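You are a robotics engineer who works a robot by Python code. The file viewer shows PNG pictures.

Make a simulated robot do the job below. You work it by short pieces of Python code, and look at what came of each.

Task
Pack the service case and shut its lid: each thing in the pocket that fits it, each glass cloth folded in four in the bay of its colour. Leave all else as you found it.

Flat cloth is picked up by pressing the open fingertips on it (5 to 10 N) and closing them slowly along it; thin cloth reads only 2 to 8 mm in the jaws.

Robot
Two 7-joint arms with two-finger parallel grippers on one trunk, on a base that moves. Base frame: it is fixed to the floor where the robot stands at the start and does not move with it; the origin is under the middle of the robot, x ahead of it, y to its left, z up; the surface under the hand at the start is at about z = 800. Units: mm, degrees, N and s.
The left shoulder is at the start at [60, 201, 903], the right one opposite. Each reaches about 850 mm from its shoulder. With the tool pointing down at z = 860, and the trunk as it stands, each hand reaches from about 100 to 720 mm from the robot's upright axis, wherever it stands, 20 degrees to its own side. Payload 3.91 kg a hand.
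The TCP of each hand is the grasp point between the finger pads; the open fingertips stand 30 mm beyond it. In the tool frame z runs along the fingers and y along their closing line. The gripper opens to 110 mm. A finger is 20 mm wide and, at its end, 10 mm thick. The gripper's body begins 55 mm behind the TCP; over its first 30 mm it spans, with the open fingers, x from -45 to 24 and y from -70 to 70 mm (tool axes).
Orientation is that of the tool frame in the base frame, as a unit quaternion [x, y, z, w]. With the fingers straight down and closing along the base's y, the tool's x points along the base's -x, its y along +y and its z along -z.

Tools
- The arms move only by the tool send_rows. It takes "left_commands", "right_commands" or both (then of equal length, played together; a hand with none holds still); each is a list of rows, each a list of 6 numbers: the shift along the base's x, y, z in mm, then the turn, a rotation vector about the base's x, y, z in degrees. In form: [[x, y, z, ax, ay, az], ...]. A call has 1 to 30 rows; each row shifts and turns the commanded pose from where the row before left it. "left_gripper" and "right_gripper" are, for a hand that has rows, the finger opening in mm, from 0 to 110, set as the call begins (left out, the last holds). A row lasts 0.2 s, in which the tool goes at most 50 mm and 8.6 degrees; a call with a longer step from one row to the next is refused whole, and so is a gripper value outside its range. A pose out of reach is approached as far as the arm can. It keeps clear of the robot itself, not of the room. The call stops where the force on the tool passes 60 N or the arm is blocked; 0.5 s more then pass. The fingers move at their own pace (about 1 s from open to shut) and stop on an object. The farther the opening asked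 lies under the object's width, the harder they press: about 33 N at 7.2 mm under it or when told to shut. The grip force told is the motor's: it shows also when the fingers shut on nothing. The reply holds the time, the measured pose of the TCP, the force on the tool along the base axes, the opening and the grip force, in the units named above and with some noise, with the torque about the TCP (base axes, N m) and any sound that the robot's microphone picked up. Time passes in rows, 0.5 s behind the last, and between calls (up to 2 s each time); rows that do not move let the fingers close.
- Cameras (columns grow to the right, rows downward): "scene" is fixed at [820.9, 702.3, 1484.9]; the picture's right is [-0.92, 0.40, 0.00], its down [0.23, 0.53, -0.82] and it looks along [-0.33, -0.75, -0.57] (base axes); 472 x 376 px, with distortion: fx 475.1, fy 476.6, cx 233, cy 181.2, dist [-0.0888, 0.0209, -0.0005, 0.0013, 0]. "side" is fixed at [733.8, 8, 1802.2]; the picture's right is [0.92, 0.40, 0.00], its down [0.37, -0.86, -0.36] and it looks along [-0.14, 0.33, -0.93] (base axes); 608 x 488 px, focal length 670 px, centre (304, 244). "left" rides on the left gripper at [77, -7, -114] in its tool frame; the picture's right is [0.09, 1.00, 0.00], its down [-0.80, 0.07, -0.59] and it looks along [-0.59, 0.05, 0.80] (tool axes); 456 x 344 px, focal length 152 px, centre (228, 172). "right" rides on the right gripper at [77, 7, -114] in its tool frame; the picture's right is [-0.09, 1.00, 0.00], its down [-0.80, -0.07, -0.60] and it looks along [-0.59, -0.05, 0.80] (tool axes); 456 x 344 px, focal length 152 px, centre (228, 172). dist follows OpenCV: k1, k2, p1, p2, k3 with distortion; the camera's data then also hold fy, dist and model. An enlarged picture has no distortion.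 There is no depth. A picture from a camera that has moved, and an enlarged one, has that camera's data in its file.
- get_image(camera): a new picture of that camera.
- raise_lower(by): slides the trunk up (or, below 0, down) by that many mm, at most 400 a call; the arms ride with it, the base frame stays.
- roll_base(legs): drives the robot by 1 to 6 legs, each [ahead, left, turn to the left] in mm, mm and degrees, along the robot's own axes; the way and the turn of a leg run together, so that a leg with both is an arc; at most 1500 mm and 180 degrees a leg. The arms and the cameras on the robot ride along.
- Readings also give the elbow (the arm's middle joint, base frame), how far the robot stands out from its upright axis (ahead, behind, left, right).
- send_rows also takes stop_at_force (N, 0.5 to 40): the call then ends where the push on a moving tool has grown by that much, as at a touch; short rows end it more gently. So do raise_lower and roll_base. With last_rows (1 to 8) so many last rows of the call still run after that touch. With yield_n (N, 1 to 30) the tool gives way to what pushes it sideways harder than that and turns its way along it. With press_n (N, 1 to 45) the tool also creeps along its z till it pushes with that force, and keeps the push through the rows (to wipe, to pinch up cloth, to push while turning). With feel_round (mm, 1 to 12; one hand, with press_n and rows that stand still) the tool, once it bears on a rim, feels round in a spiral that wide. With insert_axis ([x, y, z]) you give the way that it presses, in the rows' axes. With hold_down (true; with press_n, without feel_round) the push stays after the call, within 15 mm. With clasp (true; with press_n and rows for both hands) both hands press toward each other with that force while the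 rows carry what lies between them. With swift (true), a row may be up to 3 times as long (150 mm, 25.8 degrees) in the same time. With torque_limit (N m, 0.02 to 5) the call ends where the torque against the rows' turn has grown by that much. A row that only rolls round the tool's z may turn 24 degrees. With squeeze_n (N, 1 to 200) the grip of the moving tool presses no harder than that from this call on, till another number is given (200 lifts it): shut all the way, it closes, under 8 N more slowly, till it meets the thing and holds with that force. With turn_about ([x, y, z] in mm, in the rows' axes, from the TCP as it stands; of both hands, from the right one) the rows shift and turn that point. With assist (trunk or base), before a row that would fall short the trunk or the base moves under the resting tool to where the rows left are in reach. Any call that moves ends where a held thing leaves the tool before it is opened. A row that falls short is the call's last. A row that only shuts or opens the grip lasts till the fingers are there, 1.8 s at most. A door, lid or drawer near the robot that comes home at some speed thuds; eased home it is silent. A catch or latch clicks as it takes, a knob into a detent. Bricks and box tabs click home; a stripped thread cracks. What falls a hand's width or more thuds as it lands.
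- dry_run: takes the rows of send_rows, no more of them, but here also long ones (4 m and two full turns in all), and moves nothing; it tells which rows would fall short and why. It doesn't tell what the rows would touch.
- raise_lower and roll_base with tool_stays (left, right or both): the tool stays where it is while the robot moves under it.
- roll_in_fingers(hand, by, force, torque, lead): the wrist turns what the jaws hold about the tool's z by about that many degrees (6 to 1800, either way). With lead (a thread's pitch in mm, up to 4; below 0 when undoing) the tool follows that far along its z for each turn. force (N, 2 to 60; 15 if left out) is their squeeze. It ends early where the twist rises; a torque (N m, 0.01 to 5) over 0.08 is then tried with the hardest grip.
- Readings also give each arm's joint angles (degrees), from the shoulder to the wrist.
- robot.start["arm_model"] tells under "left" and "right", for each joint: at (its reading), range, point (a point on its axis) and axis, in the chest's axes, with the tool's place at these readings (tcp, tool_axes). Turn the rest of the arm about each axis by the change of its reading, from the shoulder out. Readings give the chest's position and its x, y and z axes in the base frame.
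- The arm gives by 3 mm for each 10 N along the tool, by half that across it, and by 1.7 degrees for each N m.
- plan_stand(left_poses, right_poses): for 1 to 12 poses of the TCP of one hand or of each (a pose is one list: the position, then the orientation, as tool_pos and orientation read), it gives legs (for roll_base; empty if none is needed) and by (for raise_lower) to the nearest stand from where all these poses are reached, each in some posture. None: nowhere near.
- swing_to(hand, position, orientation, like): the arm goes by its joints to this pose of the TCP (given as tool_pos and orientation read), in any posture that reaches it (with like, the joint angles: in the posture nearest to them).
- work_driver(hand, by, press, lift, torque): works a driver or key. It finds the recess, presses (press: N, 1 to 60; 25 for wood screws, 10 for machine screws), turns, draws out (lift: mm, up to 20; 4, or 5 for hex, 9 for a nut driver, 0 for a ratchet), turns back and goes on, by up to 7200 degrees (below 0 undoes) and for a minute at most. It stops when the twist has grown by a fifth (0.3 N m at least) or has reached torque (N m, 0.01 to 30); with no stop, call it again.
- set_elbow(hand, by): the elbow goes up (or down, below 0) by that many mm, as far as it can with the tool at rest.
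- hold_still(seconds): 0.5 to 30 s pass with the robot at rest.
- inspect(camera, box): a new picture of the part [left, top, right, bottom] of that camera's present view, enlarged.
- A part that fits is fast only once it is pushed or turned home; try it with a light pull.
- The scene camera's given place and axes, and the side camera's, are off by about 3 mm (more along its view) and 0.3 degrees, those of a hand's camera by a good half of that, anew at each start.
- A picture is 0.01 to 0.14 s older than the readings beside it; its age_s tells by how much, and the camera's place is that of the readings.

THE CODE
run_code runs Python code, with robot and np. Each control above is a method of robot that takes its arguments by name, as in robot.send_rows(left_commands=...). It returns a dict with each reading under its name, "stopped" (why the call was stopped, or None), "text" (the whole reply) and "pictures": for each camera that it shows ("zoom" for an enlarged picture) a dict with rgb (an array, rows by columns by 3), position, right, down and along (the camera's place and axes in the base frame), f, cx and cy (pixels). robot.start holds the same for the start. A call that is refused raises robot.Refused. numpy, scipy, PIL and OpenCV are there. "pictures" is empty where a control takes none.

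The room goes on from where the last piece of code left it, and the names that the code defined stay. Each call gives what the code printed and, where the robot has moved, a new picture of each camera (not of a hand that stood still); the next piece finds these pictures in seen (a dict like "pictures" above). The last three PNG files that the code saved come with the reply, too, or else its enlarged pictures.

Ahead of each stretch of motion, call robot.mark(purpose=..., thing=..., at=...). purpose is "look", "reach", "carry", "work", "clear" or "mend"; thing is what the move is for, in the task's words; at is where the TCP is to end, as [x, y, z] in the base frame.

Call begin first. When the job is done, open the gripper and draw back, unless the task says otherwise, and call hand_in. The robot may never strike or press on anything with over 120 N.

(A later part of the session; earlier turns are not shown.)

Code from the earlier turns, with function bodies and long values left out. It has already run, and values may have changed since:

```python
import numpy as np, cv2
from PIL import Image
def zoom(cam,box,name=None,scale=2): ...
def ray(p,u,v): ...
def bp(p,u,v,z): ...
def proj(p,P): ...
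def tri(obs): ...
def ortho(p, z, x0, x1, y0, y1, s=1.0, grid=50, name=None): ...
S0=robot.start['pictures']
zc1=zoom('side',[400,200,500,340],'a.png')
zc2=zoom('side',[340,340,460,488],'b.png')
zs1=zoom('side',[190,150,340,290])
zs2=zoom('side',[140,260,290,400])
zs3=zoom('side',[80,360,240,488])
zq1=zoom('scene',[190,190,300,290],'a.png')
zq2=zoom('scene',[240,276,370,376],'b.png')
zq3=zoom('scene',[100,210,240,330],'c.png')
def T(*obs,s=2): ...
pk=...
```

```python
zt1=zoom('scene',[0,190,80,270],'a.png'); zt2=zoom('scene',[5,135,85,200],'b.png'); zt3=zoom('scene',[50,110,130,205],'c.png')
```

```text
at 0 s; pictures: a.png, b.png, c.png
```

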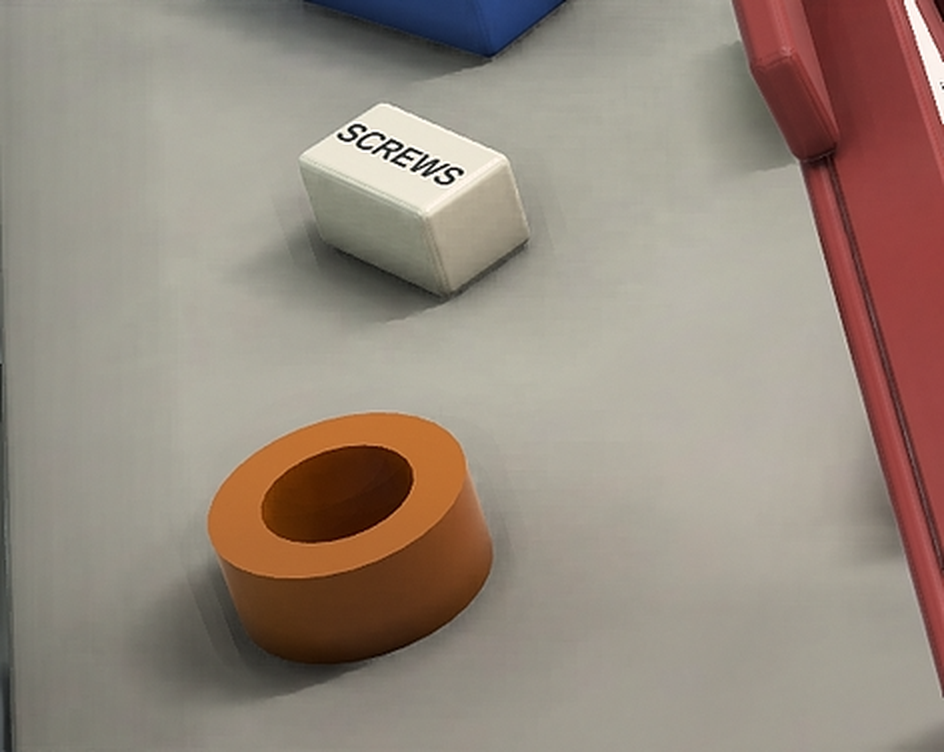

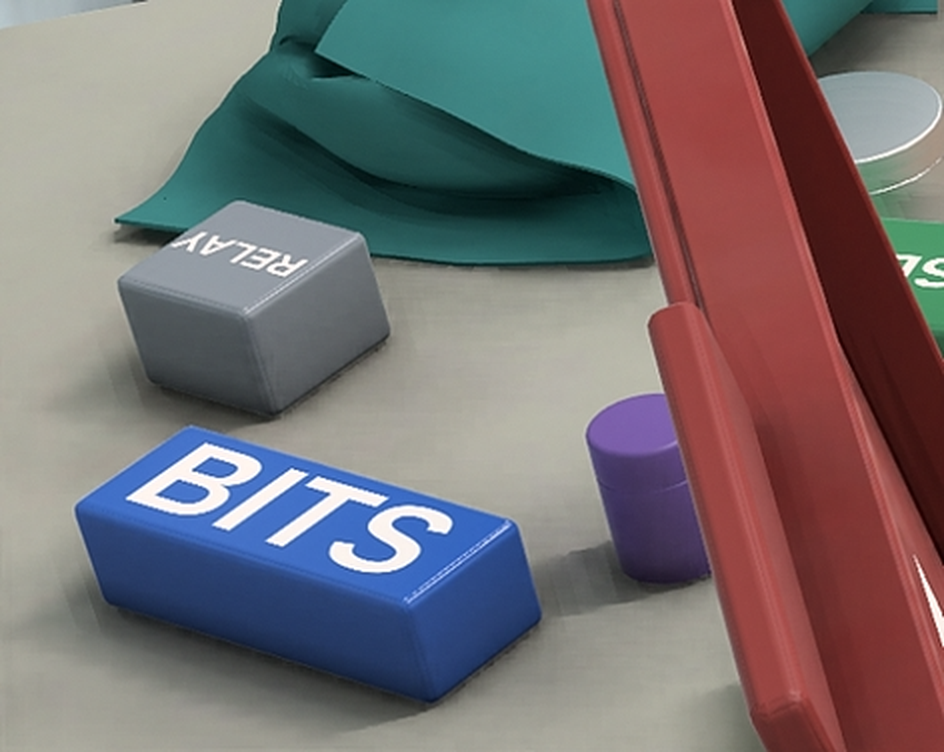

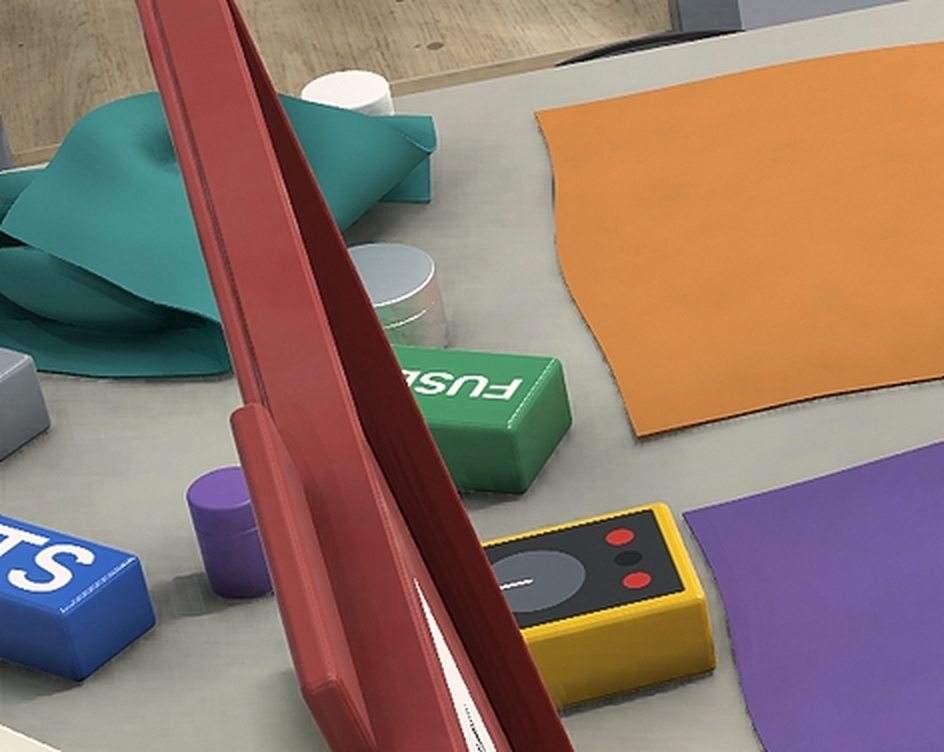

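```python
zl1=zoom('left',[0,155,76,212],'a.png'); zl2=zoom('left',[45,160,121,217],'b.png'); zr1=zoom('right',[65,180,141,237],'c.png')
```

```text
at 0 s; pictures: a.png, b.png, c.png
```

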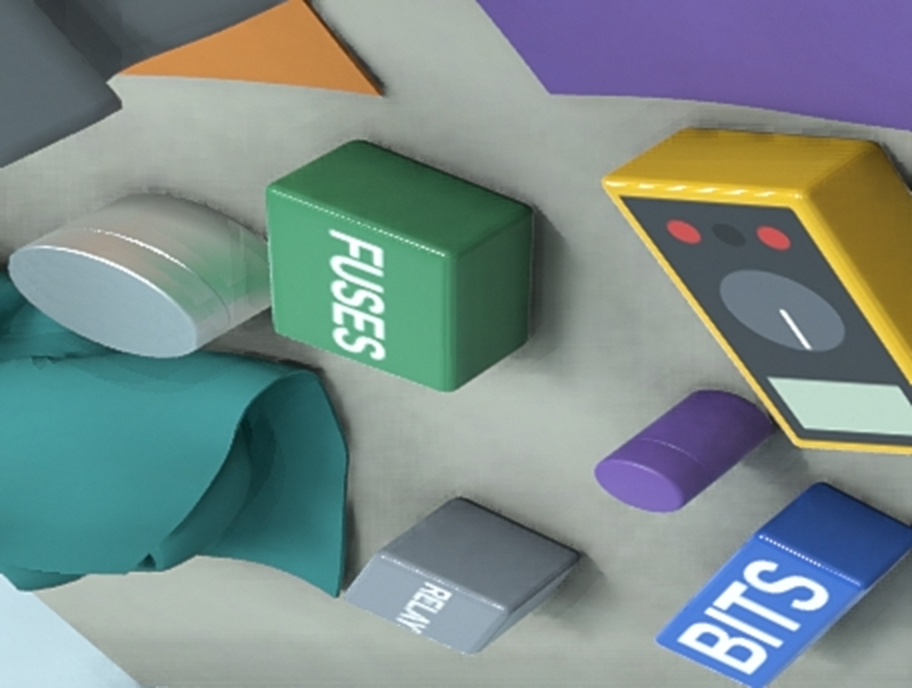

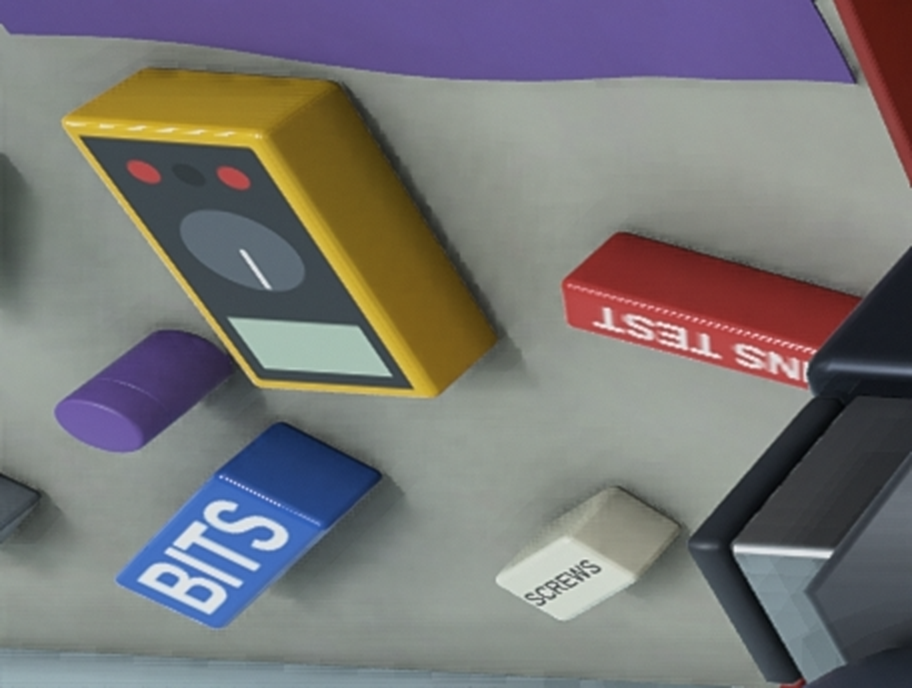

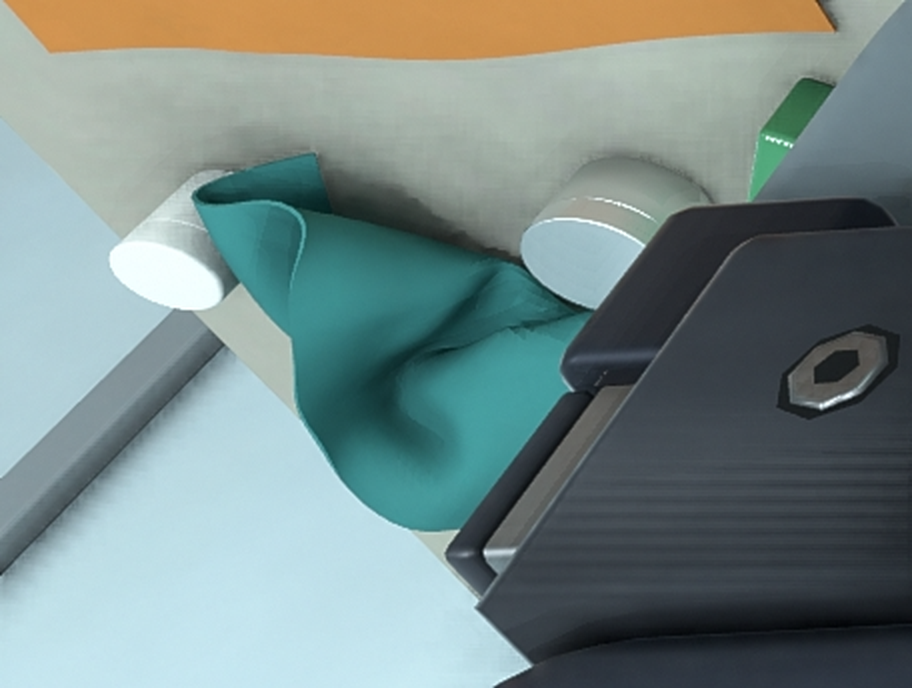

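```python
def B(p,u,v,z,s=2): return np.round(bp(p,u/s,v/s,z),1)
def hgt(p,top,bot,z0=800,s=2):
    b=bp(p,bot[0]/s,bot[1]/s,z0); zs=np.arange(z0,z0+100,0.2)
    e=[np.linalg.norm(proj(p,[b[0],b[1],z])-np.array(top)/s) for z in zs]; i=np.argmin(e); return round(zs[i],1),round(e[i],1)
def rect(p,pts,z,s=2):
    P=np.array([bp(p,u/s,v/s,z) for u,v in pts]); c=P.mean(0)
    a=(P[1]-P[0]+P[2]-P[3])/2; b=(P[3]-P[0]+P[2]-P[1])/2
    return 'c',np.round(c,1),'a',round(np.linalg.norm(a),1),round(np.degrees(np.arctan2(a[1],a[0])),1),'b',round(np.linalg.norm(b),1),round(np.degrees(np.arctan2(b[1],b[0])),1)
def circ(p,pts,z,s=2):
    P=np.array([bp(p,u/s,v/s,z)[:2] for u,v in pts]); A=np.c_[2*P,np.ones(len(P))]; x=np.linalg.lstsq(A,(P**2).sum(1),rcond=None)[0]
    r=np.sqrt(x[2]+x[0]**2+x[1]**2); return np.round(x[:2],1),round(2*r,1),np.round(np.linalg.norm(P-x[:2],axis=1)-r,1)
h=hgt(zt1,(427,214),(445,297)); print('screws',h,rect(zt1,[(383,101),(510,155),(427,214),(298,158)],h[0]))
h=hgt(zt2,(407,604),(432,704)); print('bits',h,rect(zt2,[(190,424),(517,520),(407,604),(73,507)],h[0]))
h=hgt(zt2,(247,314),(273,417)); print('relay',h,rect(zt2,[(238,199),(363,232),(247,314),(116,278)],h[0]))
h=hgt(zl1,(453,255),(533,207)); print('fuses',h,rect(zl1,[(266,187),(453,255),(452,393),(272,330)],h[0]), T((zl1,266,187),(zt3,561,356)), T((zl1,453,255),(zt3,508,431)))
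h=hgt(zl2,(268,135),(338,80)); print('meter',h,rect(zl2,[(61,122),(268,135),(434,397),(254,386)],h[0]), T((zl2,61,122),(zt3,668,502)),T((zl2,268,135),(zt3,705,597)))
h=hgt(zl2,(563,284),(622,231)); print('tester',h,B(zl2,563,284,h[0]),B(zl2,568,322,h[0]),B(zl2,810,357,h[0]),B(zl2,808,388,h[0]))
print('purple',T((zl1,640,483),(zt2,638,425)))
print('tin',T((zl1,104,301),(zr1,590,262),(zt3,385,274)))
print('white',T((zr1,167,275),(zt3,346,88)))
print('tape bottom',circ(zt1,[(250,640),(280,657),(330,663),(400,650),(460,615),(490,570)],800))
for z in (825,828,831): print('tape top',z,circ(zt1,[(208,523),(230,565),(290,578),(370,562),(440,523),(468,465),(440,424),(380,412),(300,428),(235,470)],z))
print('pockets')
print(circ(zs2,[(224,640),(262,548),(378,503),(470,545),(497,630),(452,728),(355,772),(260,732)],822))
print(circ(zs2,[(582,770),(610,708),(676,684),(730,706),(753,765),(728,828),(665,854),(605,828)],822))
print(circ(zs3,[(484,255),(508,202),(570,176),(618,197),(636,245),(612,305),(555,330),(503,308)],822))
print(circ(zs3,[(765,405),(805,312),(905,270),(990,305),(1025,395),(985,492),(880,536),(800,498)],822))
print('meter pocket',rect(zs1,[(501,168),(946,341),(841,568),(388,390)],822))
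print('floor',hgt(zq1,(527,228),(527,192),822)); 
b=bp(zq1,527/2,192/2,822); print([ (z,np.round(proj(zq1,[b[0],b[1],z])*2)) for z in (802,804,806,808)])
```

```text
screws (np.float64(825.2), np.float64(3.9)) ('c', array([ 902.5, -250.5,  825.2]), 'a', np.float64(44.6), np.float64(127.1), 'b', np.float64(26.1), np.float64(37.7))
bits (np.float64(826.0), np.float64(2.2)) ('c', array([ 899.9, -367.3,  826. ]), 'a', np.float64(91.9), np.float64(132.9), 'b', np.float64(34.2), np.float64(43.5))
relay (np.float64(827.8), np.float64(2.6)) ('c', array([ 903.1, -479.8,  827.8]), 'a', np.float64(38.1), np.float64(133.1), 'b', np.float64(38.0), np.float64(43.4))
fuses (np.float64(824.6), np.float64(0.4)) ('c', array([ 753.9, -396.7,  824.6]), 'a', np.float64(44.4), np.float64(59.5), 'b', np.float64(69.5), np.float64(-32.3)) (array([ 714.6, -401. ,  826.8]), [array([-9.6,  3.2]), array([1.6, 5.7])]) (array([ 738.8, -366.1,  824.4]), [array([-8.2,  3.1]), array([1.6, 5.4])])
meter (np.float64(826.2), np.float64(2.8)) ('c', array([ 754.9, -268.6,  826.2]), 'a', np.float64(56.7), np.float64(90.1), 'b', np.float64(106.6), np.float64(-1.3)) (array([ 700.9, -296.1,  830.2]), [array([-7.1,  2.7]), array([1.6, 4.9])]) (array([ 701.5, -240.2,  829.7]), [array([-7.8,  3.3]), array([2.2, 5.9])])
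tester (np.float64(826.4), np.float64(0.2)) [ 753.6 -177.9  826.4] [ 770.  -183.4  826.4] [ 779.  -112.6  826.4] [ 793.2 -118.2  826.4]
purple (array([ 827.7, -356. ,  831.9]), [array([-7.4,  3.5]), array([2.5, 8.4])])
tin (array([ 761.4, -477.2,  830.7]), [array([-13.9,   3.3]), array([ 5.4, -4.2]), array([-1.2,  2.7])])
white (array([ 752.8, -611.7,  837.5]), [array([-0.7,  0.5]), array([0.2, 0.5])])
tape bottom (array([ 925.5, -128. ]), np.float64(53.9), array([ 0.3, -0.1, -0.4,  0.2,  0.3, -0.2]))
tape top 825 (array([ 925.5, -129.2]), np.float64(54.2), array([-0.1,  0.5, -0.1, -0.6,  0.4,  0. ,  0. , -0.1,  0.1, -0.1]))
tape top 828 (array([ 925.1, -125.4]), np.float64(54.0), array([-0.1,  0.5, -0.1, -0.6,  0.4,  0. ,  0. , -0.1,  0.1, -0.1]))
tape top 831 (array([ 924.6, -121.6]), np.float64(53.7), array([-0.1,  0.5, -0.1, -0.6,  0.4,  0. ,  0. , -0.1,  0.1, -0.1]))
pockets
(array([480.7, 131. ]), np.float64(57.8), array([ 0. ,  0.2, -0.4,  0.4, -0. , -0.3,  0.3, -0.2]))
(array([552.9, 131.2]), np.float64(35.9), array([ 0.1,  0.1, -0.2,  0.1, -0.1,  0.1, -0. , -0.1]))
(array([474.4,  61.9]), np.float64(28.9), array([ 0. , -0.1,  0. ,  0.1, -0.1, -0. ,  0. , -0. ]))
(array([545.2,  62.2]), np.float64(48.9), array([ 0. , -0. , -0.1,  0.1, -0. , -0.1,  0.2, -0.1]))
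meter pocket ('c', array([509.2, 406.3, 822. ]), 'a', np.float64(113.4), np.float64(0.2), 'b', np.float64(61.9), np.float64(-89.8))
floor (np.float64(822.0), np.float64(17.9))
[(802, array([525., 245.])), (804, array([526., 239.])), (806, array([526., 234.])), (808, array([526., 229.]))]
at 0 s; pictures: none, as the robot has not moved
```

```python
za=zoom('scene',[170,0,472,376],'a.png'); zb=zoom('right',[0,0,300,130],'b.png'); zc=zoom('side',[0,200,240,488],'c.png')
```

```text
at 0 s; pictures: a.png, b.png, c.png
```

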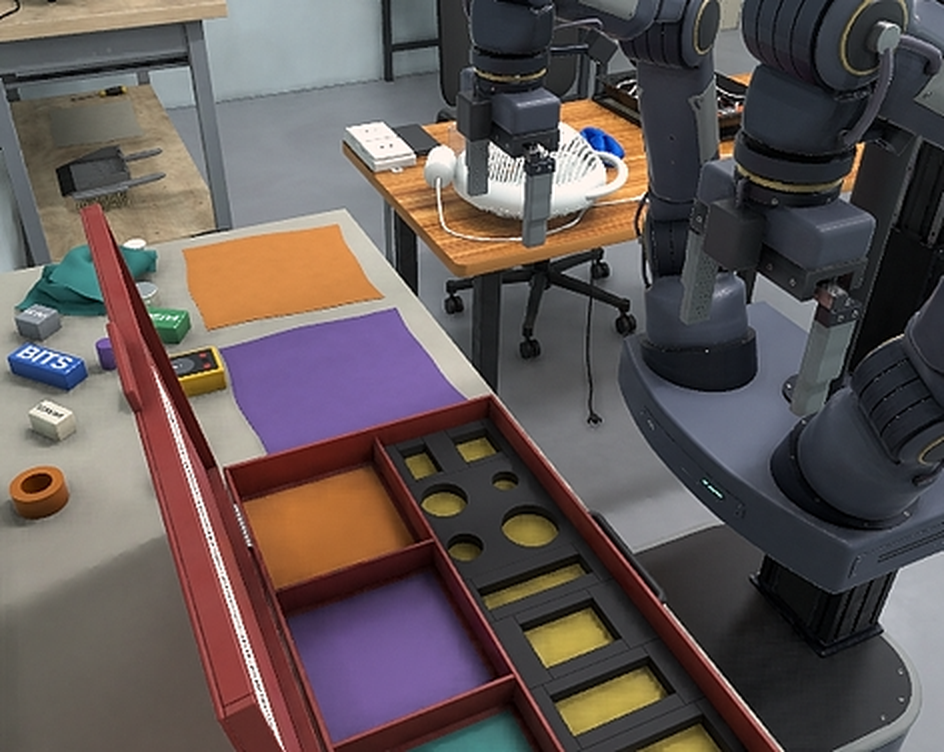

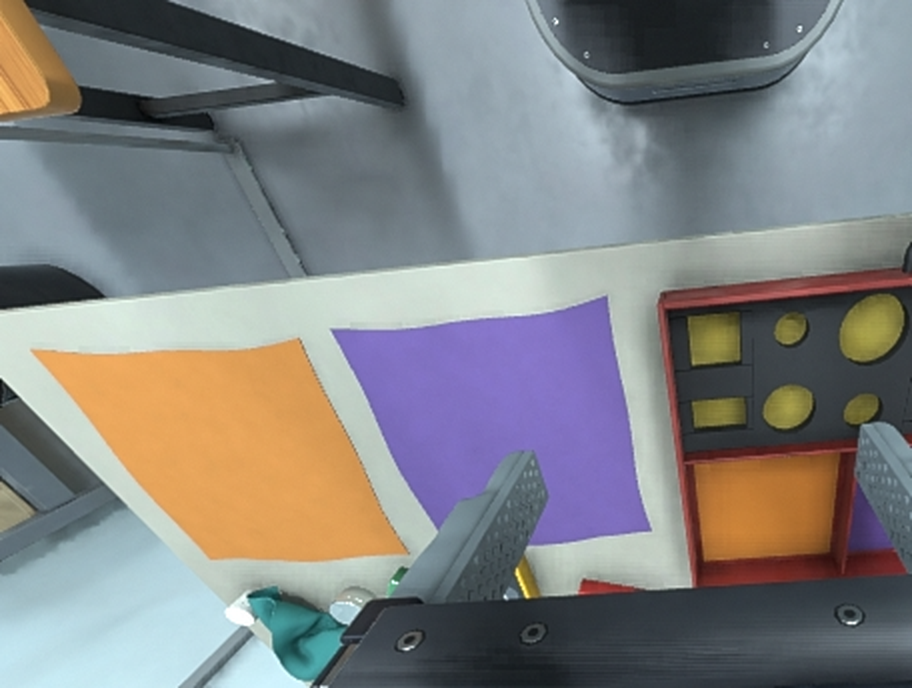

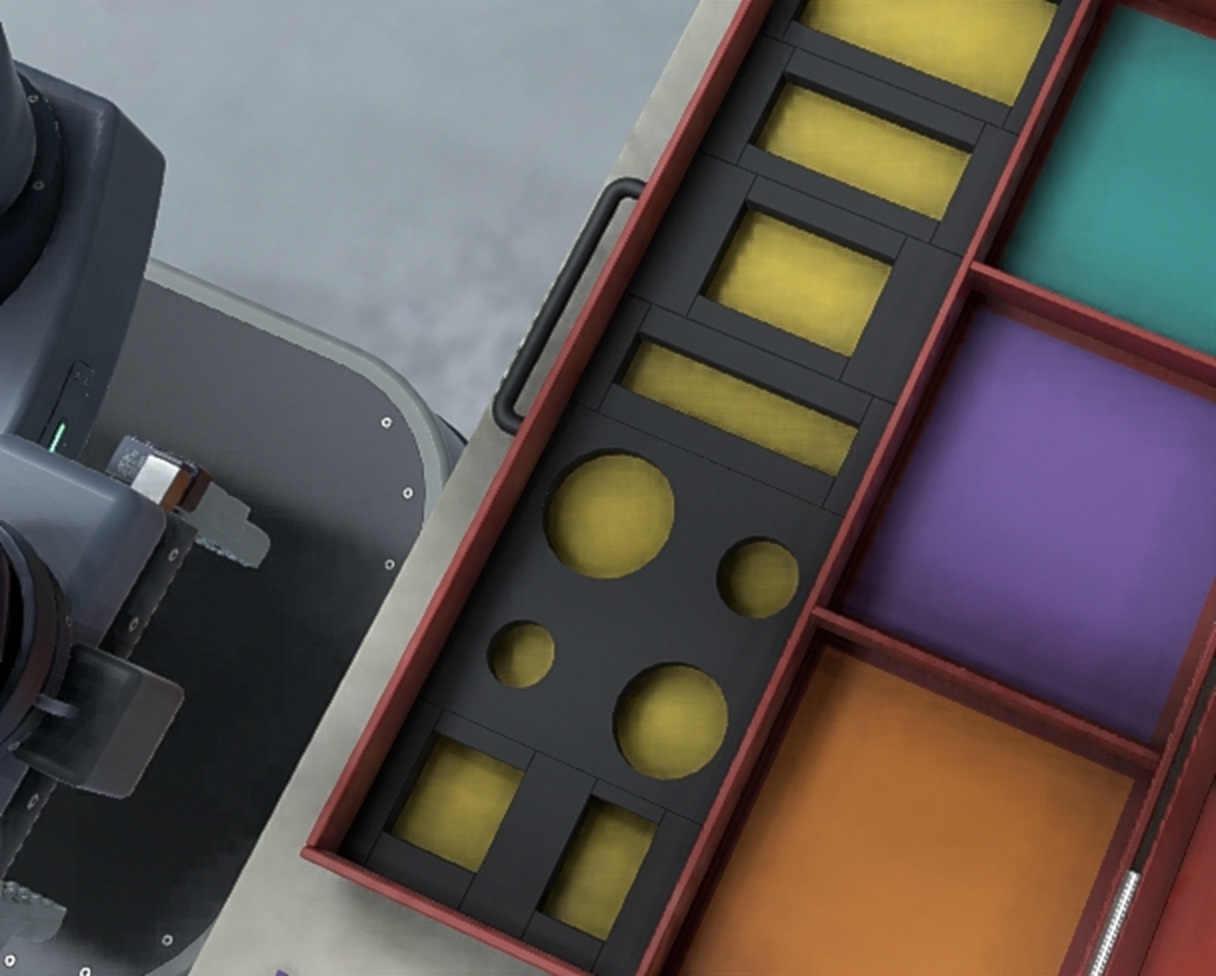

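```python
print('LED',T((za,712,488),(zc,58,438)))
print('chest corner',T((za,842,560),(zc,163,160)))
print('desk corner',T((za,462,266),(zb,50,108)))
print('desk leg foot',B(zb,403,95,0),B(zb,403,85,0))
print('rail',B(zb,232,145,0),B(zb,300,272,0),B(zb,212,122,0))
for z in (100,200,250,300): print('base',z,B(zb,690,70,z),B(zb,530,0,z),B(zb,838,0,z),B(zc,150,262,z),B(zc,440,480,z),B(za,920,700,z))
print('lid top corner y+',T((za,218,715),(S0['side'],2*522,2*128)))
print('lid tab',T((zt1,760,72),(zc1,845,692)))
print('lid tab',T((zt2,668,305),(zc2,1000,218)))
print('hinge', T((zq3,245,412),(zc2,178,772)))
for z in (1130,1150,1170): print(z,B(za,90,207,z),B(za,218,715,z),B(S0['side'],530*2,128*2,z))
```

```text
LED (array([188.8,  70.4, 713.1]), [array([ 0.3, -0.1]), array([0.6, 0.6])])
chest corner (array([144.4, 223.4, 711.9]), [array([-5.9,  2. ]), array([-8.5, -9.9])])
desk corner (array([ 276.6, -487.8,  760.6]), [array([-1.6, -1.2]), array([ 2.2, -3.6])])
desk leg foot [ 180.9 -569.3    0. ] [ 167.  -562.7    0. ]
rail [ 223.7 -956.6    0. ] [ 457.7 -954.     0. ] [ 186.2 -972.5    0. ]
base 100 [208.6  -3.9 100. ] [ 102.3 -260.6  100. ] [146.6 248.  100. ] [-129.   256.3  100. ] [165.4 192.8 100. ] [-310.6  147.7  100. ]
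base 200 [222.7  -4.5 200. ] [ 125.7 -238.5  200. ] [166.2 225.1 200. ] [-78.4 241.7 200. ] [198.8 181.9 200. ] [-228.9  187.8  200. ]
base 250 [229.7  -4.7 250. ] [ 137.5 -227.4  250. ] [176.  213.7 250. ] [-53.  234.5 250. ] [215.5 176.5 250. ] [-188.   207.8  250. ]
base 300 [236.8  -5.  300. ] [ 149.2 -216.3  300. ] [185.7 202.3 300. ] [-27.7 227.2 300. ] [232.2 171.1 300. ] [-147.2  227.8  300. ]
lid top corner y+ (array([ 808.8,  462.5, 1155.3]), [array([ 8.8, -2.2]), array([6. , 2.4])])
lid tab (array([ 820.3,  250.3, 1172.1]), [array([-3.5,  0.5]), array([-2.7, -1.1])])
lid tab (array([ 820. ,  171.8, 1174. ]), [array([-8.2,  0.7]), array([-5.5, -2.5])])
hinge (array([746.6,  80.8, 855.3]), [array([-2.1,  0.5]), array([-2.6, -1.6])])
1130 [ 809.4 -105.2 1130. ] [ 815.4  443.2 1130. ] [ 813.   484.2 1130. ]
1150 [ 810.   -59.7 1150. ] [ 815.7  457.8 1150. ] [ 810.6  470.1 1150. ]
1170 [ 810.7  -14.2 1170. ] [ 816.   472.4 1170. ] [ 808.2  455.9 1170. ]
at 0 s; pictures: none, as the robot has not moved
```

```python
from scipy.spatial.transform import Rotation as Rot
from scipy.optimize import least_squares
AM=robot.start['arm_model']
def fk(hand,q,all_=False):
    m=AM[hand]; R=np.eye(3); t=np.zeros(3); pts=[]
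    for i in range(7):
        a=np.array(m['axis'][i]); a=a/np.linalg.norm(a); p=np.array(m['point'][i])
        pts.append(R@p+t)
        Ri=Rot.from_rotvec(a*np.radians(q[i]-m['at'][i])).as_matrix()
        t=R@(p-Ri@p)+t; R=R@Ri
    P=R@np.array(m['tcp'])+t; Rt=R@np.array(m['tool_axes']).T
    return (P,Rt,np.array(pts)) if all_ else (P,Rt)
R0=Rot.from_quat([0,1,0,0])
def ori(yaw,tilt=0,roll=0):
    # yaw about base z from the start pose; tilt>0: fingers lean away from the camera side (about the closing line)
    return Rot.from_euler('z',yaw,degrees=True)*Rot.from_euler('x',roll,degrees=True)*Rot.from_euler('y',-tilt,degrees=True)*R0
def ik(hand,P,R,stand,q0=None,w=0.02):
    bx,by,hd,dz=stand; Rb=Rot.from_euler('z',hd,degrees=True)
    Pc=Rb.inv().apply(np.array(P,float)-[bx,by,902.3+dz]); Rc=(Rb.inv()*R).as_matrix()
    m=AM[hand]; lo=np.array(m['range'])[:,0]; hi=np.array(m['range'])[:,1]
    q0=np.clip(np.array(m['at'] if q0 is None else q0,float),lo+1,hi-1)
    def f(q):
        p,r=fk(hand,q); return np.r_[p-Pc,Rot.from_matrix(r@Rc.T).as_rotvec()*300,w*(q-q0)]
    s=least_squares(f,q0,bounds=(lo,hi)); e=f(s.x)
    pts=fk(hand,s.x,True)[2]; pts=Rb.apply(pts)+[bx,by,902.3+dz]
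    return np.round(s.x),round(np.linalg.norm(e[:3]),1),round(np.linalg.norm(e[3:6])/300*57.3,1),np.round(pts[3])
print(ori(0,20).apply([0,0,1]))
TH={'meter':((755,-268),0),'fuses':((754,-397),-31),'tester':((783,-130),70),'bits':((898,-365),-47),'screws':((900,-250),-53),'relay':((901,-478),-47),'tape':((923,-127),0),'purple':((828,-356),0),'tin':((761,-477),0),'white':((753,-612),0)}
PK={'meter':((509.2,406),0),'fuses':((509.2,260.8),0),'tester':((509.5,197),0),'bits':((508.9,330.9),0),'screws':((543.3,-2.5),90),'relay':((476.6,-2.8),0),'tape':((480.7,131),0),'purple':((474.4,61.9),0),'tin':((545.2,62.2),0),'white':((552.9,131.2),0)}
for st in [(185,30,0,0),(185,-150,0,0),(148,-50,30,0),(148,-50,30,100)]:
    print(st)
    for k in TH:
        a=ik('right',[*TH[k][0],846],ori(TH[k][1]),st); b=ik('right',[*PK[k][0],855],ori(PK[k][1]),st)
        print('  ',k,a[1:3],a[0],b[1:3],b[0])
print('foam corner',B(zs3,150,705,822),B(zq1,548,152,822),B(zq1,135,263,822),B(zs1,492,82,822),B(zs1,1015,278,822))
```

```text
[ 0.34202014  0.         -0.93969262]
(185, 30, 0, 0)
   meter (np.float64(0.0), np.float64(0.0)) [-12.  42. -29.  67.  -1.  71. -10.] (np.float64(3.9), np.float64(0.5)) [-66.  94. -17.   2.   9. 102.  65.]
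   fuses (np.float64(0.0), np.float64(0.0)) [  2.  45. -34.  55.   6.  76.   4.] (np.float64(0.0), np.float64(0.0)) [-72.  59. -22.  70.   8.  71.  53.]
   tester (np.float64(0.0), np.float64(0.0)) [-16.  49. -13.  61. -11.  74. -60.] (np.float64(0.0), np.float64(0.0)) [-71.  50. -23.  84.   6.  65.  50.]
   bits (np.float64(33.2), np.float64(4.3)) [ 11.  72. -23.   2.   2.  97.  31.] (np.float64(0.0), np.float64(0.0)) [-71.  70. -20.  50.  10.  80.  58.]
   screws (np.float64(19.1), np.float64(2.4)) [  2.  75. -23.   2.   3.  99.  46.] (np.float64(0.0), np.float64(0.0)) [-41.  25.  -7. 109. -16.  59. -46.]
   relay (np.float64(61.8), np.float64(8.0)) [ 19.  70. -22.   2.   2.  93.  22.] (np.float64(0.0), np.float64(0.0)) [-65.  20. -26. 119.  -8.  55.  44.]
   tape (np.float64(32.3), np.float64(4.2)) [ -8.  79. -22.   2.   2.  97.   4.] (np.float64(0.0), np.float64(0.0)) [-73.  39. -24. 101.   3.  59.  49.]
   purple (np.float64(0.0), np.float64(0.0)) [  6.  59. -25.  28.   2.  89. -18.] (np.float64(0.0), np.float64(0.0)) [-70.  29. -25. 112.  -2.  56.  47.]
   tin (np.float64(0.0), np.float64(0.0)) [ 16.  51. -26.  36.   3.  85. -31.] (np.float64(0.0), np.float64(0.0)) [-62.  35. -26. 101.  -1.  59.  39.]
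   white (np.float64(27.1), np.float64(3.5)) [ 35.  64. -21.   2.   4.  98. -41.] (np.float64(0.0), np.float64(0.0)) [-64.  45. -25.  90.   3.  63.  42.]
(185, -150, 0, 0)
   meter (np.float64(0.0), np.float64(0.0)) [-29.  48. -27.  68.   0.  70.   9.] (np.float64(115.3), np.float64(15.0)) [-71.  97. -14.   2.   7.  85.  71.]
   fuses (np.float64(0.0), np.float64(0.0)) [-21.  44. -36.  70.   4.  70.  23.] (np.float64(25.2), np.float64(3.2)) [-67.  94. -16.   2.   9.  99.  66.]
   tester (np.float64(0.0), np.float64(0.0)) [-30.  63. -12.  44.  -8.  81. -45.] (np.float64(0.0), np.float64(0.0)) [-69.  81. -19.  28.  10.  90.  62.]
   bits (np.float64(14.7), np.float64(1.9)) [ -4.  77. -23.   2.   3. 100.  46.] (np.float64(68.2), np.float64(8.9)) [-69.  95. -15.   2.   8.  93.  69.]
   screws (np.float64(21.3), np.float64(2.7)) [-13.  80. -23.   2.   3.  99.  62.] (np.float64(0.0), np.float64(0.0)) [-52.  47.  -0.  83. -13.  66. -31.]
   relay (np.float64(24.6), np.float64(3.2)) [  5.  74. -23.   2.   2.  98.  36.] (np.float64(0.0), np.float64(0.0)) [-75.  45. -23.  93.   6.  62.  52.]
   tape (np.float64(55.5), np.float64(7.2)) [-22.  84. -21.   2.   2.  94.  18.] (np.float64(0.0), np.float64(0.0)) [-75.  64. -21.  61.  10.  75.  59.]
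   purple (np.float64(0.0), np.float64(0.0)) [-14.  57. -26.  44.   1.  81.  -1.] (np.float64(0.0), np.float64(0.0)) [-76.  54. -22.  80.   8.  67.  55.]
   tin (np.float64(0.0), np.float64(0.0)) [ -8.  43. -29.  64.  -0.  72. -13.] (np.float64(0.0), np.float64(0.0)) [-68.  59. -22.  69.   7.  71.  49.]
   white (np.float64(0.0), np.float64(0.0)) [  9.  46. -28.  49.   2.  79. -28.] (np.float64(0.0), np.float64(0.0)) [-66.  70. -21.  47.   9.  81.  54.]
(148, -50, 30, 0)
   meter (np.float64(0.0), np.float64(0.0)) [  1.  26. -44.  84.   2.  64. -11.] (np.float64(4.5), np.float64(0.6)) [-43.  89. -21.   2.   6. 102.  71.]
   fuses (np.float64(0.0), np.float64(0.0)) [ 17.  29. -49.  74.  12.  69.  -0.] (np.float64(0.0), np.float64(0.0)) [-56.  55. -32.  72.  10.  70.  59.]
   tester (np.float64(0.0), np.float64(0.0)) [ -1.  32. -25.  77.  -6.  67. -58.] (np.float64(0.0), np.float64(0.0)) [-58.  45. -35.  87.   8.  64.  56.]
   bits (np.float64(0.0), np.float64(0.0)) [ 35.  54. -30.  21.  11.  93.  29.] (np.float64(0.0), np.float64(0.0)) [-52.  66. -29.  50.  10.  80.  64.]
   screws (np.float64(0.0), np.float64(0.0)) [ 18.  52. -37.  35.  13.  86.  44.] (np.float64(0.0), np.float64(0.0)) [-38.  15. -24. 115. -16.  57. -36.]
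   relay (np.float64(21.1), np.float64(2.7)) [ 50.  60. -20.   2.   7.  99.  22.] (np.float64(0.0), np.float64(0.0)) [-58.  11. -34. 124. -15.  56.  63.]
   tape (np.float64(0.0), np.float64(0.0)) [ 15.  63. -26.  15.   5.  95.   6.] (np.float64(0.0), np.float64(0.0)) [-64.  35. -37. 103.   3.  59.  58.]
   purple (np.float64(0.0), np.float64(0.0)) [ 23.  37. -37.  57.   9.  76. -21.] (np.float64(0.0), np.float64(0.0)) [-64.  23. -38. 115.  -5.  56.  60.]
   tin (np.float64(0.0), np.float64(0.0)) [ 35.  32. -40.  61.  12.  74. -38.] (np.float64(0.0), np.float64(0.0)) [-54.  28. -40. 107.  -2.  58.  48.]
   white (np.float64(0.0), np.float64(0.0)) [ 63.  46. -26.  26.  15.  90. -46.] (np.float64(0.0), np.float64(0.0)) [-53.  38. -37.  94.   4.  61.  49.]
(148, -50, 30, 100)
   meter (np.float64(0.0), np.float64(0.0)) [ 10.  34. -38.  89.   6.  49. -14.] (np.float64(0.0), np.float64(0.0)) [-44.  89. -23.  20.   8.  85.  69.]
   fuses (np.float64(0.0), np.float64(0.0)) [ 24.  37. -43.  80.  16.  55.  -4.] (np.float64(0.0), np.float64(0.0)) [-54.  63. -31.  78.  13.  57.  57.]
   tester (np.float64(0.0), np.float64(0.0)) [  7.  39. -19.  82.  -9.  53. -56.] (np.float64(0.0), np.float64(0.0)) [-55.  55. -33.  93.  13.  49.  52.]
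   bits (np.float64(0.0), np.float64(0.0)) [ 34.  58. -33.  33.  14.  78.  27.] (np.float64(0.0), np.float64(0.0)) [-51.  72. -28.  58.  12.  66.  62.]
   screws (np.float64(0.0), np.float64(0.0)) [ 19.  57. -37.  43.  16.  73.  42.] (np.float64(0.0), np.float64(0.0)) [-25.  27. -16. 122. -21.  38. -32.]
   relay (np.float64(10.9), np.float64(1.4)) [ 52.  69. -20.   2.   7.  92.  22.] (np.float64(0.0), np.float64(0.0)) [-57.  31. -43. 131.   2.  32.  45.]
   tape (np.float64(0.0), np.float64(0.0)) [ 15.  65. -27.  29.   6.  79.   5.] (np.float64(0.0), np.float64(0.0)) [-59.  47. -36. 109.  12.  42.  51.]
   purple (np.float64(0.0), np.float64(0.0)) [ 27.  44. -33.  63.  10.  63. -22.] (np.float64(0.0), np.float64(0.0)) [-59.  39. -39. 122.   9.  36.  48.]
   tin (np.float64(0.0), np.float64(0.0)) [ 40.  39. -34.  67.  14.  61. -39.] (np.float64(0.0), np.float64(0.0)) [-48.  40. -38. 113.   7.  40.  41.]
   white (np.float64(0.0), np.float64(0.0)) [ 63.  50. -27.  37.  16.  76. -48.] (np.float64(0.0), np.float64(0.0)) [-49.  48. -35. 100.  10.  46.  44.]
foam corner [443.6 -41.  822. ] [440.4 -39.5 822. ] [571.  -41.3 822. ] [440.8 457.1 822. ] [574.2 458.5 822. ]
at 0 s; pictures: none, as the robot has not moved
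```

```python
ortho(zc,720,-50,350,-100,350,2,50,'a.png')
ortho(za,720,-150,350,-350,350,1.5,50,'b.png')
def pose(P,R): return [float(x) for x in P]+[float(x) for x in R.as_quat()]
ps=[pose([*TH[k][0],846],ori(TH[k][1])) for k in ('bits','screws','tape','relay','white')]+[pose([*PK[k][0],855],ori(PK[k][1])) for k in ('meter','relay','bits')]
r=robot.plan_stand(right_poses=ps); print(r['text'])
ps=[pose([*TH[k][0],846],ori(TH[k][1])) for k in ('bits','screws','tape')]+[pose([*PK[k][0],855],ori(PK[k][1])) for k in ('meter','relay','bits')]
r=robot.plan_stand(right_poses=ps); print(r['text'])
zz=zoom('left',[60,60,300,125],'c.png')
```

```text
legs: None
by: None
legs: [[375.0, 150.0, 0.0], [0.0, 0.0, 30.0]]
by: -100.0
at 0 s; pictures: scene, side, a.png, b.png, c.png
```

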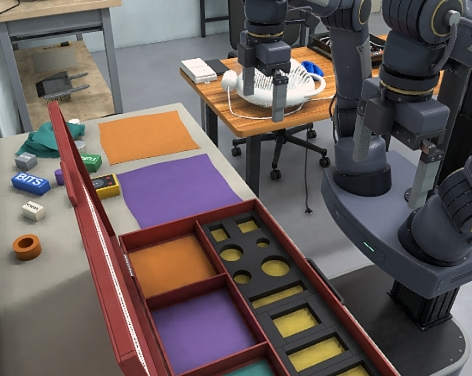

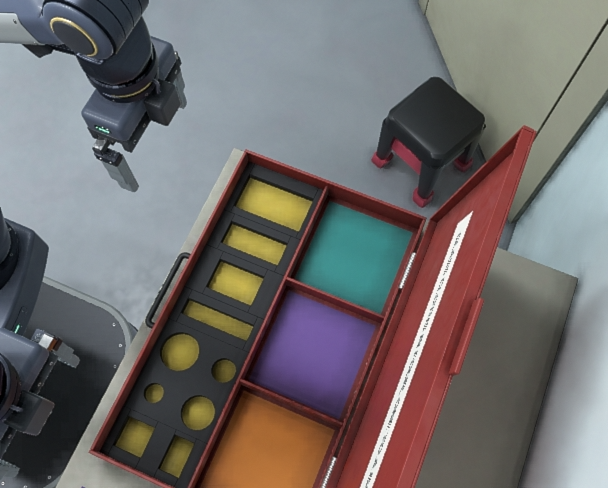

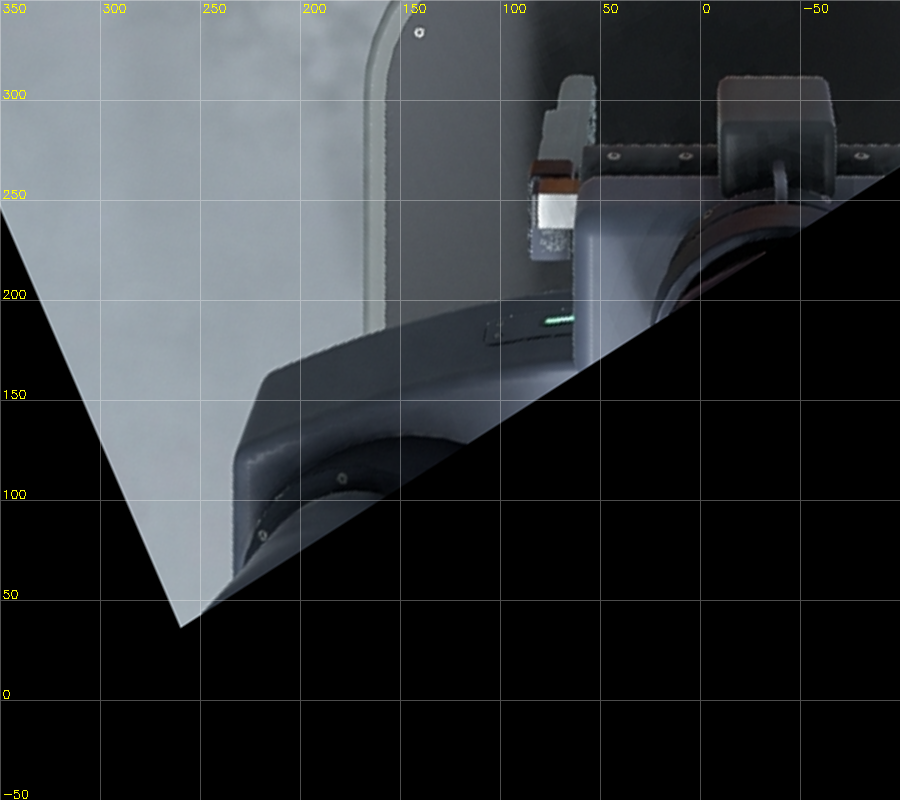

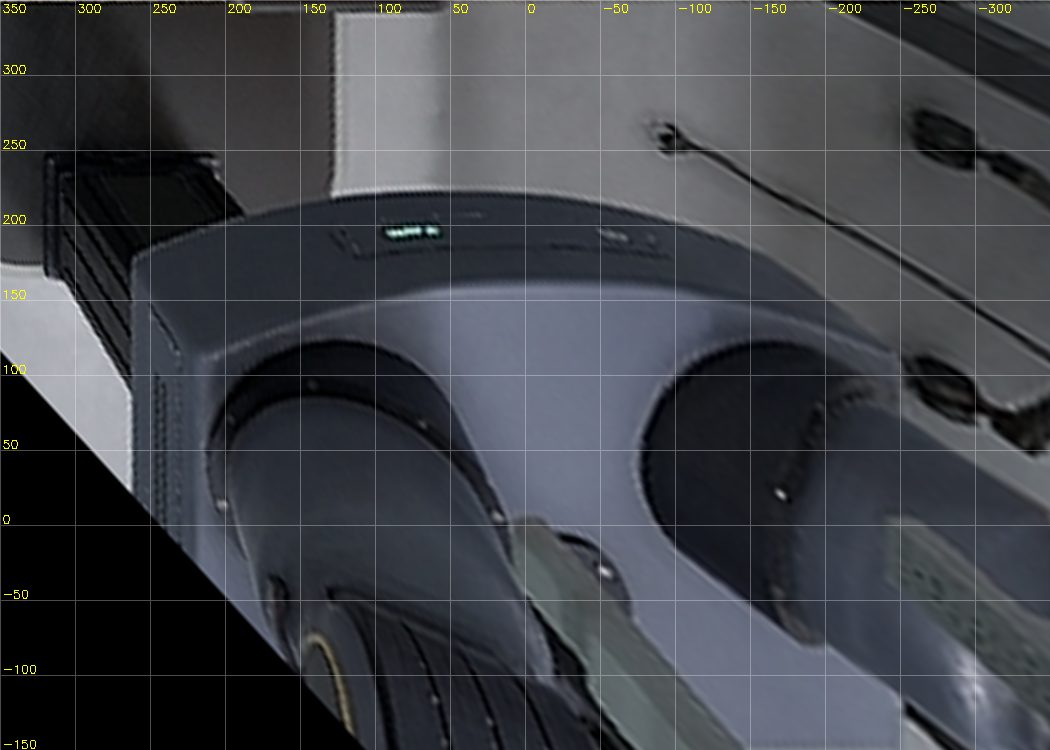

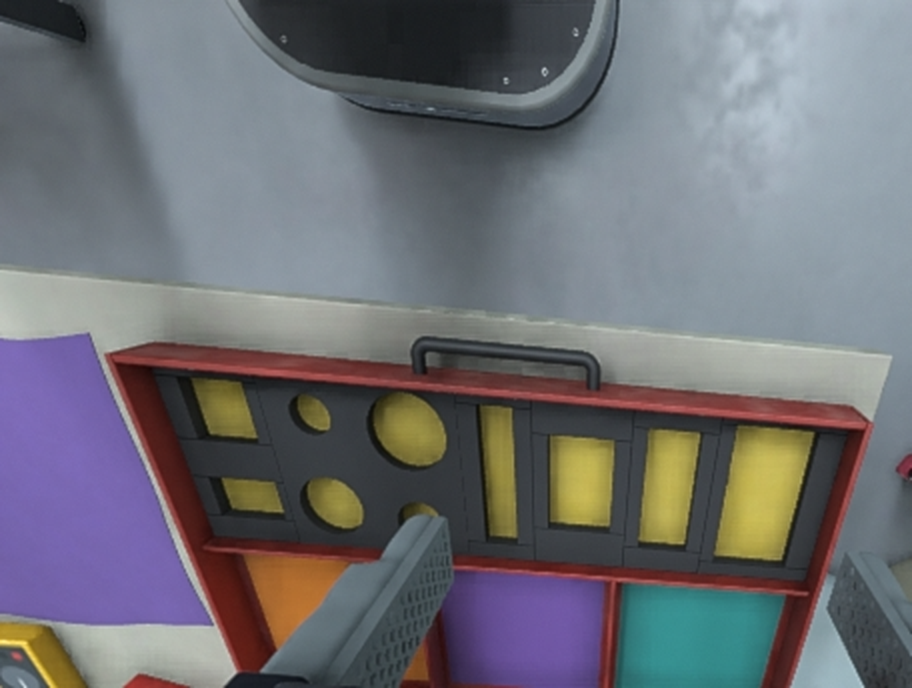

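```python
st=(170,-60,35,150)
for k in TH:
    a=ik('right',[*TH[k][0],846],ori(TH[k][1]),st); b=ik('right',[*PK[k][0],855],ori(PK[k][1]),st)
    print('  ',k,a[1:3],a[0],a[3],b[1:3],b[0],b[3])
from scipy.spatial.transform import Slerp
LAST=dict(robot.start)
def upd(r):
    for k,v in r.items():
        if k!='pictures': LAST[k]=v
    return r
def cur(h): return np.array(LAST[h+'_tool_pos'],float),Rot.from_quat(LAST[h+'_orientation'])
def ypr(R):
    e=(R*R0.inv()).as_euler('ZXY',degrees=True); return np.round([e[0],-e[2],e[1]],1)
def show(r=None,hs=('right',)):
    r=r or LAST
    for h in hs:
        p,R=cur(h); print(h,p,'yaw/tilt/roll',ypr(R),'F',r[h+'_force'],'w',r[h+'_gripper_width'],'gf',r[h+'_grasp_force'],'q',np.round(r[h+'_joint angles']))
    if r.get('stopped'): print('STOPPED',r['stopped'])
    ex=[l for l in r['text'].split('\n') if not any(l.startswith(s) for s in ('left_','right_','clock','trunk tr','robot x','stands','chest'))]
    if ex: print(ex)
def dense(P0,Rs,wps,blend=40):
    # polyline with rounded corners; waypoints (pos,rot or None); returns dense pos and rot
    Ps=[np.array(P0,float)]+[np.array(w[0],float) for w in wps]
    Rl=[Rs]
    for w in wps: Rl.append(w[1] if len(w)>1 and w[1] is not None else Rl[-1])
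    n=len(Ps); L=[np.linalg.norm(Ps[i+1]-Ps[i]) for i in range(n-1)]
    pts=[];us=[]
    def lin(u):
        i=min(int(u),n-2); return Ps[i]+(Ps[i+1]-Ps[i])*(u-i)
    cut=[(0,0)]*n
    for i in range(1,n-1):
        b=wps[i-1][2] if len(wps[i-1])>2 else blend
        cut[i]=(min(0.5 if i>1 else 0.8,b/max(L[i-1],1e-6)),min(0.5 if i<n-2 else 0.8,b/max(L[i],1e-6)))
    for i in range(n-1):
        for u in np.linspace(i+cut[i][1],i+1-cut[i+1][0],40): pts.append(lin(u)); us.append(u)
        if i<n-2:
            ua,ub=i+1-cut[i+1][0],i+1+cut[i+1][1]; A,Bq,C=lin(ua),Ps[i+1],lin(ub)
            for t in np.linspace(0,1,30)[1:-1]:
                pts.append((1-t)**2*A+2*t*(1-t)*Bq+t*t*C); us.append((1-t)**2*ua+2*t*(1-t)*(i+1)+t*t*ub)
    us=np.clip(np.array(us),0,n-1)
    return np.array(pts),Slerp(np.arange(n),Rot.concatenate(Rl))(us)
def cost(pts,Rr,v,w):
    d=np.linalg.norm(np.diff(pts,axis=0),axis=1)/v; a=np.degrees((Rr[1:]*Rr[:-1].inv()).magnitude())/w
    return np.r_[0,np.cumsum(np.maximum(d,a)+1e-9)]
def prof(n):
    k=np.arange(n); s=np.minimum(1,np.minimum((k+1)/2.5,(n-k)/3.0)); return np.r_[0,np.cumsum(s)]
def nrows(total):
    n=1
    while prof(n)[-1]<total: n+=1
    return n
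def torows(pts,Rr,c,n):
    s=prof(n); s=s/s[-1]*c[-1]
    P=np.stack([np.interp(s,c,pts[:,i]) for i in range(3)],1); Rn=Slerp(c,Rr)(np.clip(s,0,c[-1]))
    return np.c_[np.diff(P,axis=0),np.degrees((Rn[1:]*Rn[:-1].inv()).as_rotvec())].round(3).tolist()
def plan(h,wps,v=45,w=8,blend=40,start=None,n=None):
    P0,Rs=start or cur(h); pts,Rr=dense(P0,Rs,wps,blend); c=cost(pts,Rr,v,w)
    return torows(pts,Rr,c,n or nrows(c[-1]))
Z6=[0,0,0,0,0,0]
def send(h,rows,grip=None,**kw):
    r=None
    for i in range(0,len(rows),30):
        a={h+'_commands':rows[i:i+30]}
        if grip is not None and i==0: a[h+'_gripper']=float(grip)
        r=upd(robot.send_rows(**a,**kw))
        if r['stopped']: break
    return r
def dry(h,rows):
    r=robot.dry_run(**{h+'_commands':rows[:30]}); print('dry:',r['text'][:500]); return r
def go(h,wps,grip=None,v=45,w=8,blend=40,tail=0,**kw):
    rows=plan(h,wps,v,w,blend)+[Z6]*tail
    r=send(h,rows,grip,**kw); show(r,(h,)); return r
def mark(p,t,at): robot.mark(purpose=p,thing=t,at=[float(x) for x in at])
print(np.round(plan('right',[([600,-100,1000],ori(20)),([755,-268,900],ori(0))]),1))
```

```text
meter (np.float64(0.0), np.float64(0.0)) [ 18.  34. -35.  98.   8.  39. -17.] [ 569. -212. 1295.] (np.float64(0.0), np.float64(0.0)) [-44.  88. -26.  33.  11.  74.  71.] [ 409.  124. 1147.]
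   fuses (np.float64(0.0), np.float64(0.0)) [ 32.  37. -42.  88.  21.  45. -10.] [ 586. -251. 1270.] (np.float64(0.0), np.float64(0.0)) [-52.  66. -32.  83.  17.  48.  57.] [ 383.   65. 1267.]
   tester (np.float64(0.0), np.float64(0.0)) [ 14.  39. -17.  92. -11.  42. -54.] [ 582. -187. 1282.] (np.float64(0.0), np.float64(0.0)) [-53.  59. -34.  98.  17.  41.  52.] [ 384.   36. 1296.]
   bits (np.float64(0.0), np.float64(0.0)) [ 36.  55. -37.  50.  20.  65.  21.] [ 642. -243. 1181.] (np.float64(0.0), np.float64(0.0)) [-50.  74. -30.  64.  15.  58.  63.] [ 390.   94. 1224.]
   screws (np.float64(0.0), np.float64(0.0)) [ 21.  55. -41.  58.  20.  61.  37.] [ 637. -175. 1201.] (np.float64(0.0), np.float64(0.0)) [-20.  32. -15. 129. -29.  25. -21.] [ 496. -127. 1342.]
   relay (np.float64(0.0), np.float64(0.0)) [ 54.  62. -28.  25.  16.  78.  17.] [ 638. -324. 1118.] (np.float64(0.0), np.float64(0.0)) [-51.  39. -39. 137.  13.  18.  41.] [ 405.  -64. 1357.]
   tape (np.float64(0.0), np.float64(0.0)) [ 16.  60. -30.  49.   9.  65.   3.] [ 641. -140. 1184.] (np.float64(0.0), np.float64(0.0)) [-57.  52. -35. 114.  19.  32.  49.] [ 373.    5. 1324.]
   purple (np.float64(0.0), np.float64(0.0)) [ 33.  43. -33.  74.  13.  52. -26.] [ 608. -247. 1243.] (np.float64(0.0), np.float64(0.0)) [-56.  45. -36. 127.  17.  24.  45.] [ 384.  -29. 1344.]
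   tin (np.float64(0.0), np.float64(0.0)) [ 48.  39. -33.  76.  18.  52. -45.] [ 588. -305. 1245.] (np.float64(0.0), np.float64(0.0)) [-45.  45. -37. 119.  12.  28.  39.] [ 430.  -32. 1334.]
   white (np.float64(0.0), np.float64(0.0)) [ 68.  49. -28.  48.  20.  66. -53.] [ 583. -383. 1178.] (np.float64(0.0), np.float64(0.0)) [-46.  52. -35. 106.  15.  36.  44.] [ 421.    5. 1313.]
[[ 13.2  -7.  -10.    0.   -0.    1.7]
 [ 26.4 -14.1 -19.9   0.   -0.    3.4]
 [ 33.1 -17.6 -24.9   0.   -0.    4.3]
 [ 33.1 -17.6 -24.9   0.   -0.    4.3]
 [ 32.9 -18.3 -24.6   0.   -0.    4.3]
 [ 30.8 -24.5 -21.6   0.   -0.    0.1]
 [ 28.2 -29.9 -18.3   0.    0.   -3.6]
 [ 27.9 -30.3 -18.    0.    0.   -3.6]
 [ 27.9 -30.3 -18.    0.    0.   -3.6]
 [ 27.9 -30.3 -18.    0.    0.   -3.6]
 [ 18.6 -20.2 -12.    0.    0.   -2.4]
 [  9.3 -10.1  -6.    0.    0.   -1.2]]
at 0 s; pictures: none, as the robot has not moved
```

```python
mark('reach','things for the service case',[545,181,1266])
r=upd(robot.raise_lower(by=150)); show(r)
r=upd(robot.roll_base(legs=[[146.4,-110,35]])); show(r,('left','right')); print(r['text'])
```

```text
right [ 444.8  -16.4 1266.6] yaw/tilt/roll [ 0.  -0.1 -0.1] F [0.3, -0.6, -0.3] w 110.1 gf 0.0 q [-52.  36. -28.  47.  -2. 110.  27.]
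left [ 340.4  425.3 1292.9] yaw/tilt/roll [34.7 -0.1 -0.1] F [-0.2, 0.1, 0.1] w 110.1 gf 0.1 q [ -8.  13.   2.  54. -22. 115.   1.]
right [ 546.   179.9 1266.9] yaw/tilt/roll [34.6 -0.  -0.1] F [-0.2, 0.1, -0.3] w 110.1 gf 0.1 q [-52.  36. -28.  47.  -2. 110.  27.]
clock: 4.7
left_tool_pos: [340.4, 425.3, 1292.9]
left_orientation: [-0.298, 0.955, -0.001, -0.001]
left_force: [-0.2, 0.1, 0.1]
left_moment: [0.02, -0.01, 0.03]
left_gripper_width: 110.1
left_grasp_force: 0.1
left_joint angles: [-8.1, 12.6, 2.0, 54.0, -22.4, 115.3, 0.7]
left_elbow: [104.7, 267.9, 1366.9]
right_tool_pos: [546.0, 179.9, 1266.9]
right_orientation: [-0.297, 0.955, -0.001, 0.0]
right_force: [-0.2, 0.1, -0.3]
right_moment: [0.0, -0.01, 0.01]
right_gripper_width: 110.1
right_grasp_force: 0.1
right_joint angles: [-51.8, 35.7, -27.8, 46.7, -2.1, 110.4, 26.7]
right_elbow: [403.2, -77.0, 1364.3]
trunk travel left (down, up): [-497.0, 93.0]
robot x, y, heading: [168.6, -57.5, 34.5]
stands out: [496.0, 287.0, 372.0, 298.0]
chest position: [170.0, -58.3, 1052.0]
chest axes: [[0.8232, 0.5678, -0.0019], [-0.5678, 0.8232, -0.0007], [0.0011, 0.0016, 1.0]]
at 5 s; pictures: scene, right, left, side
```

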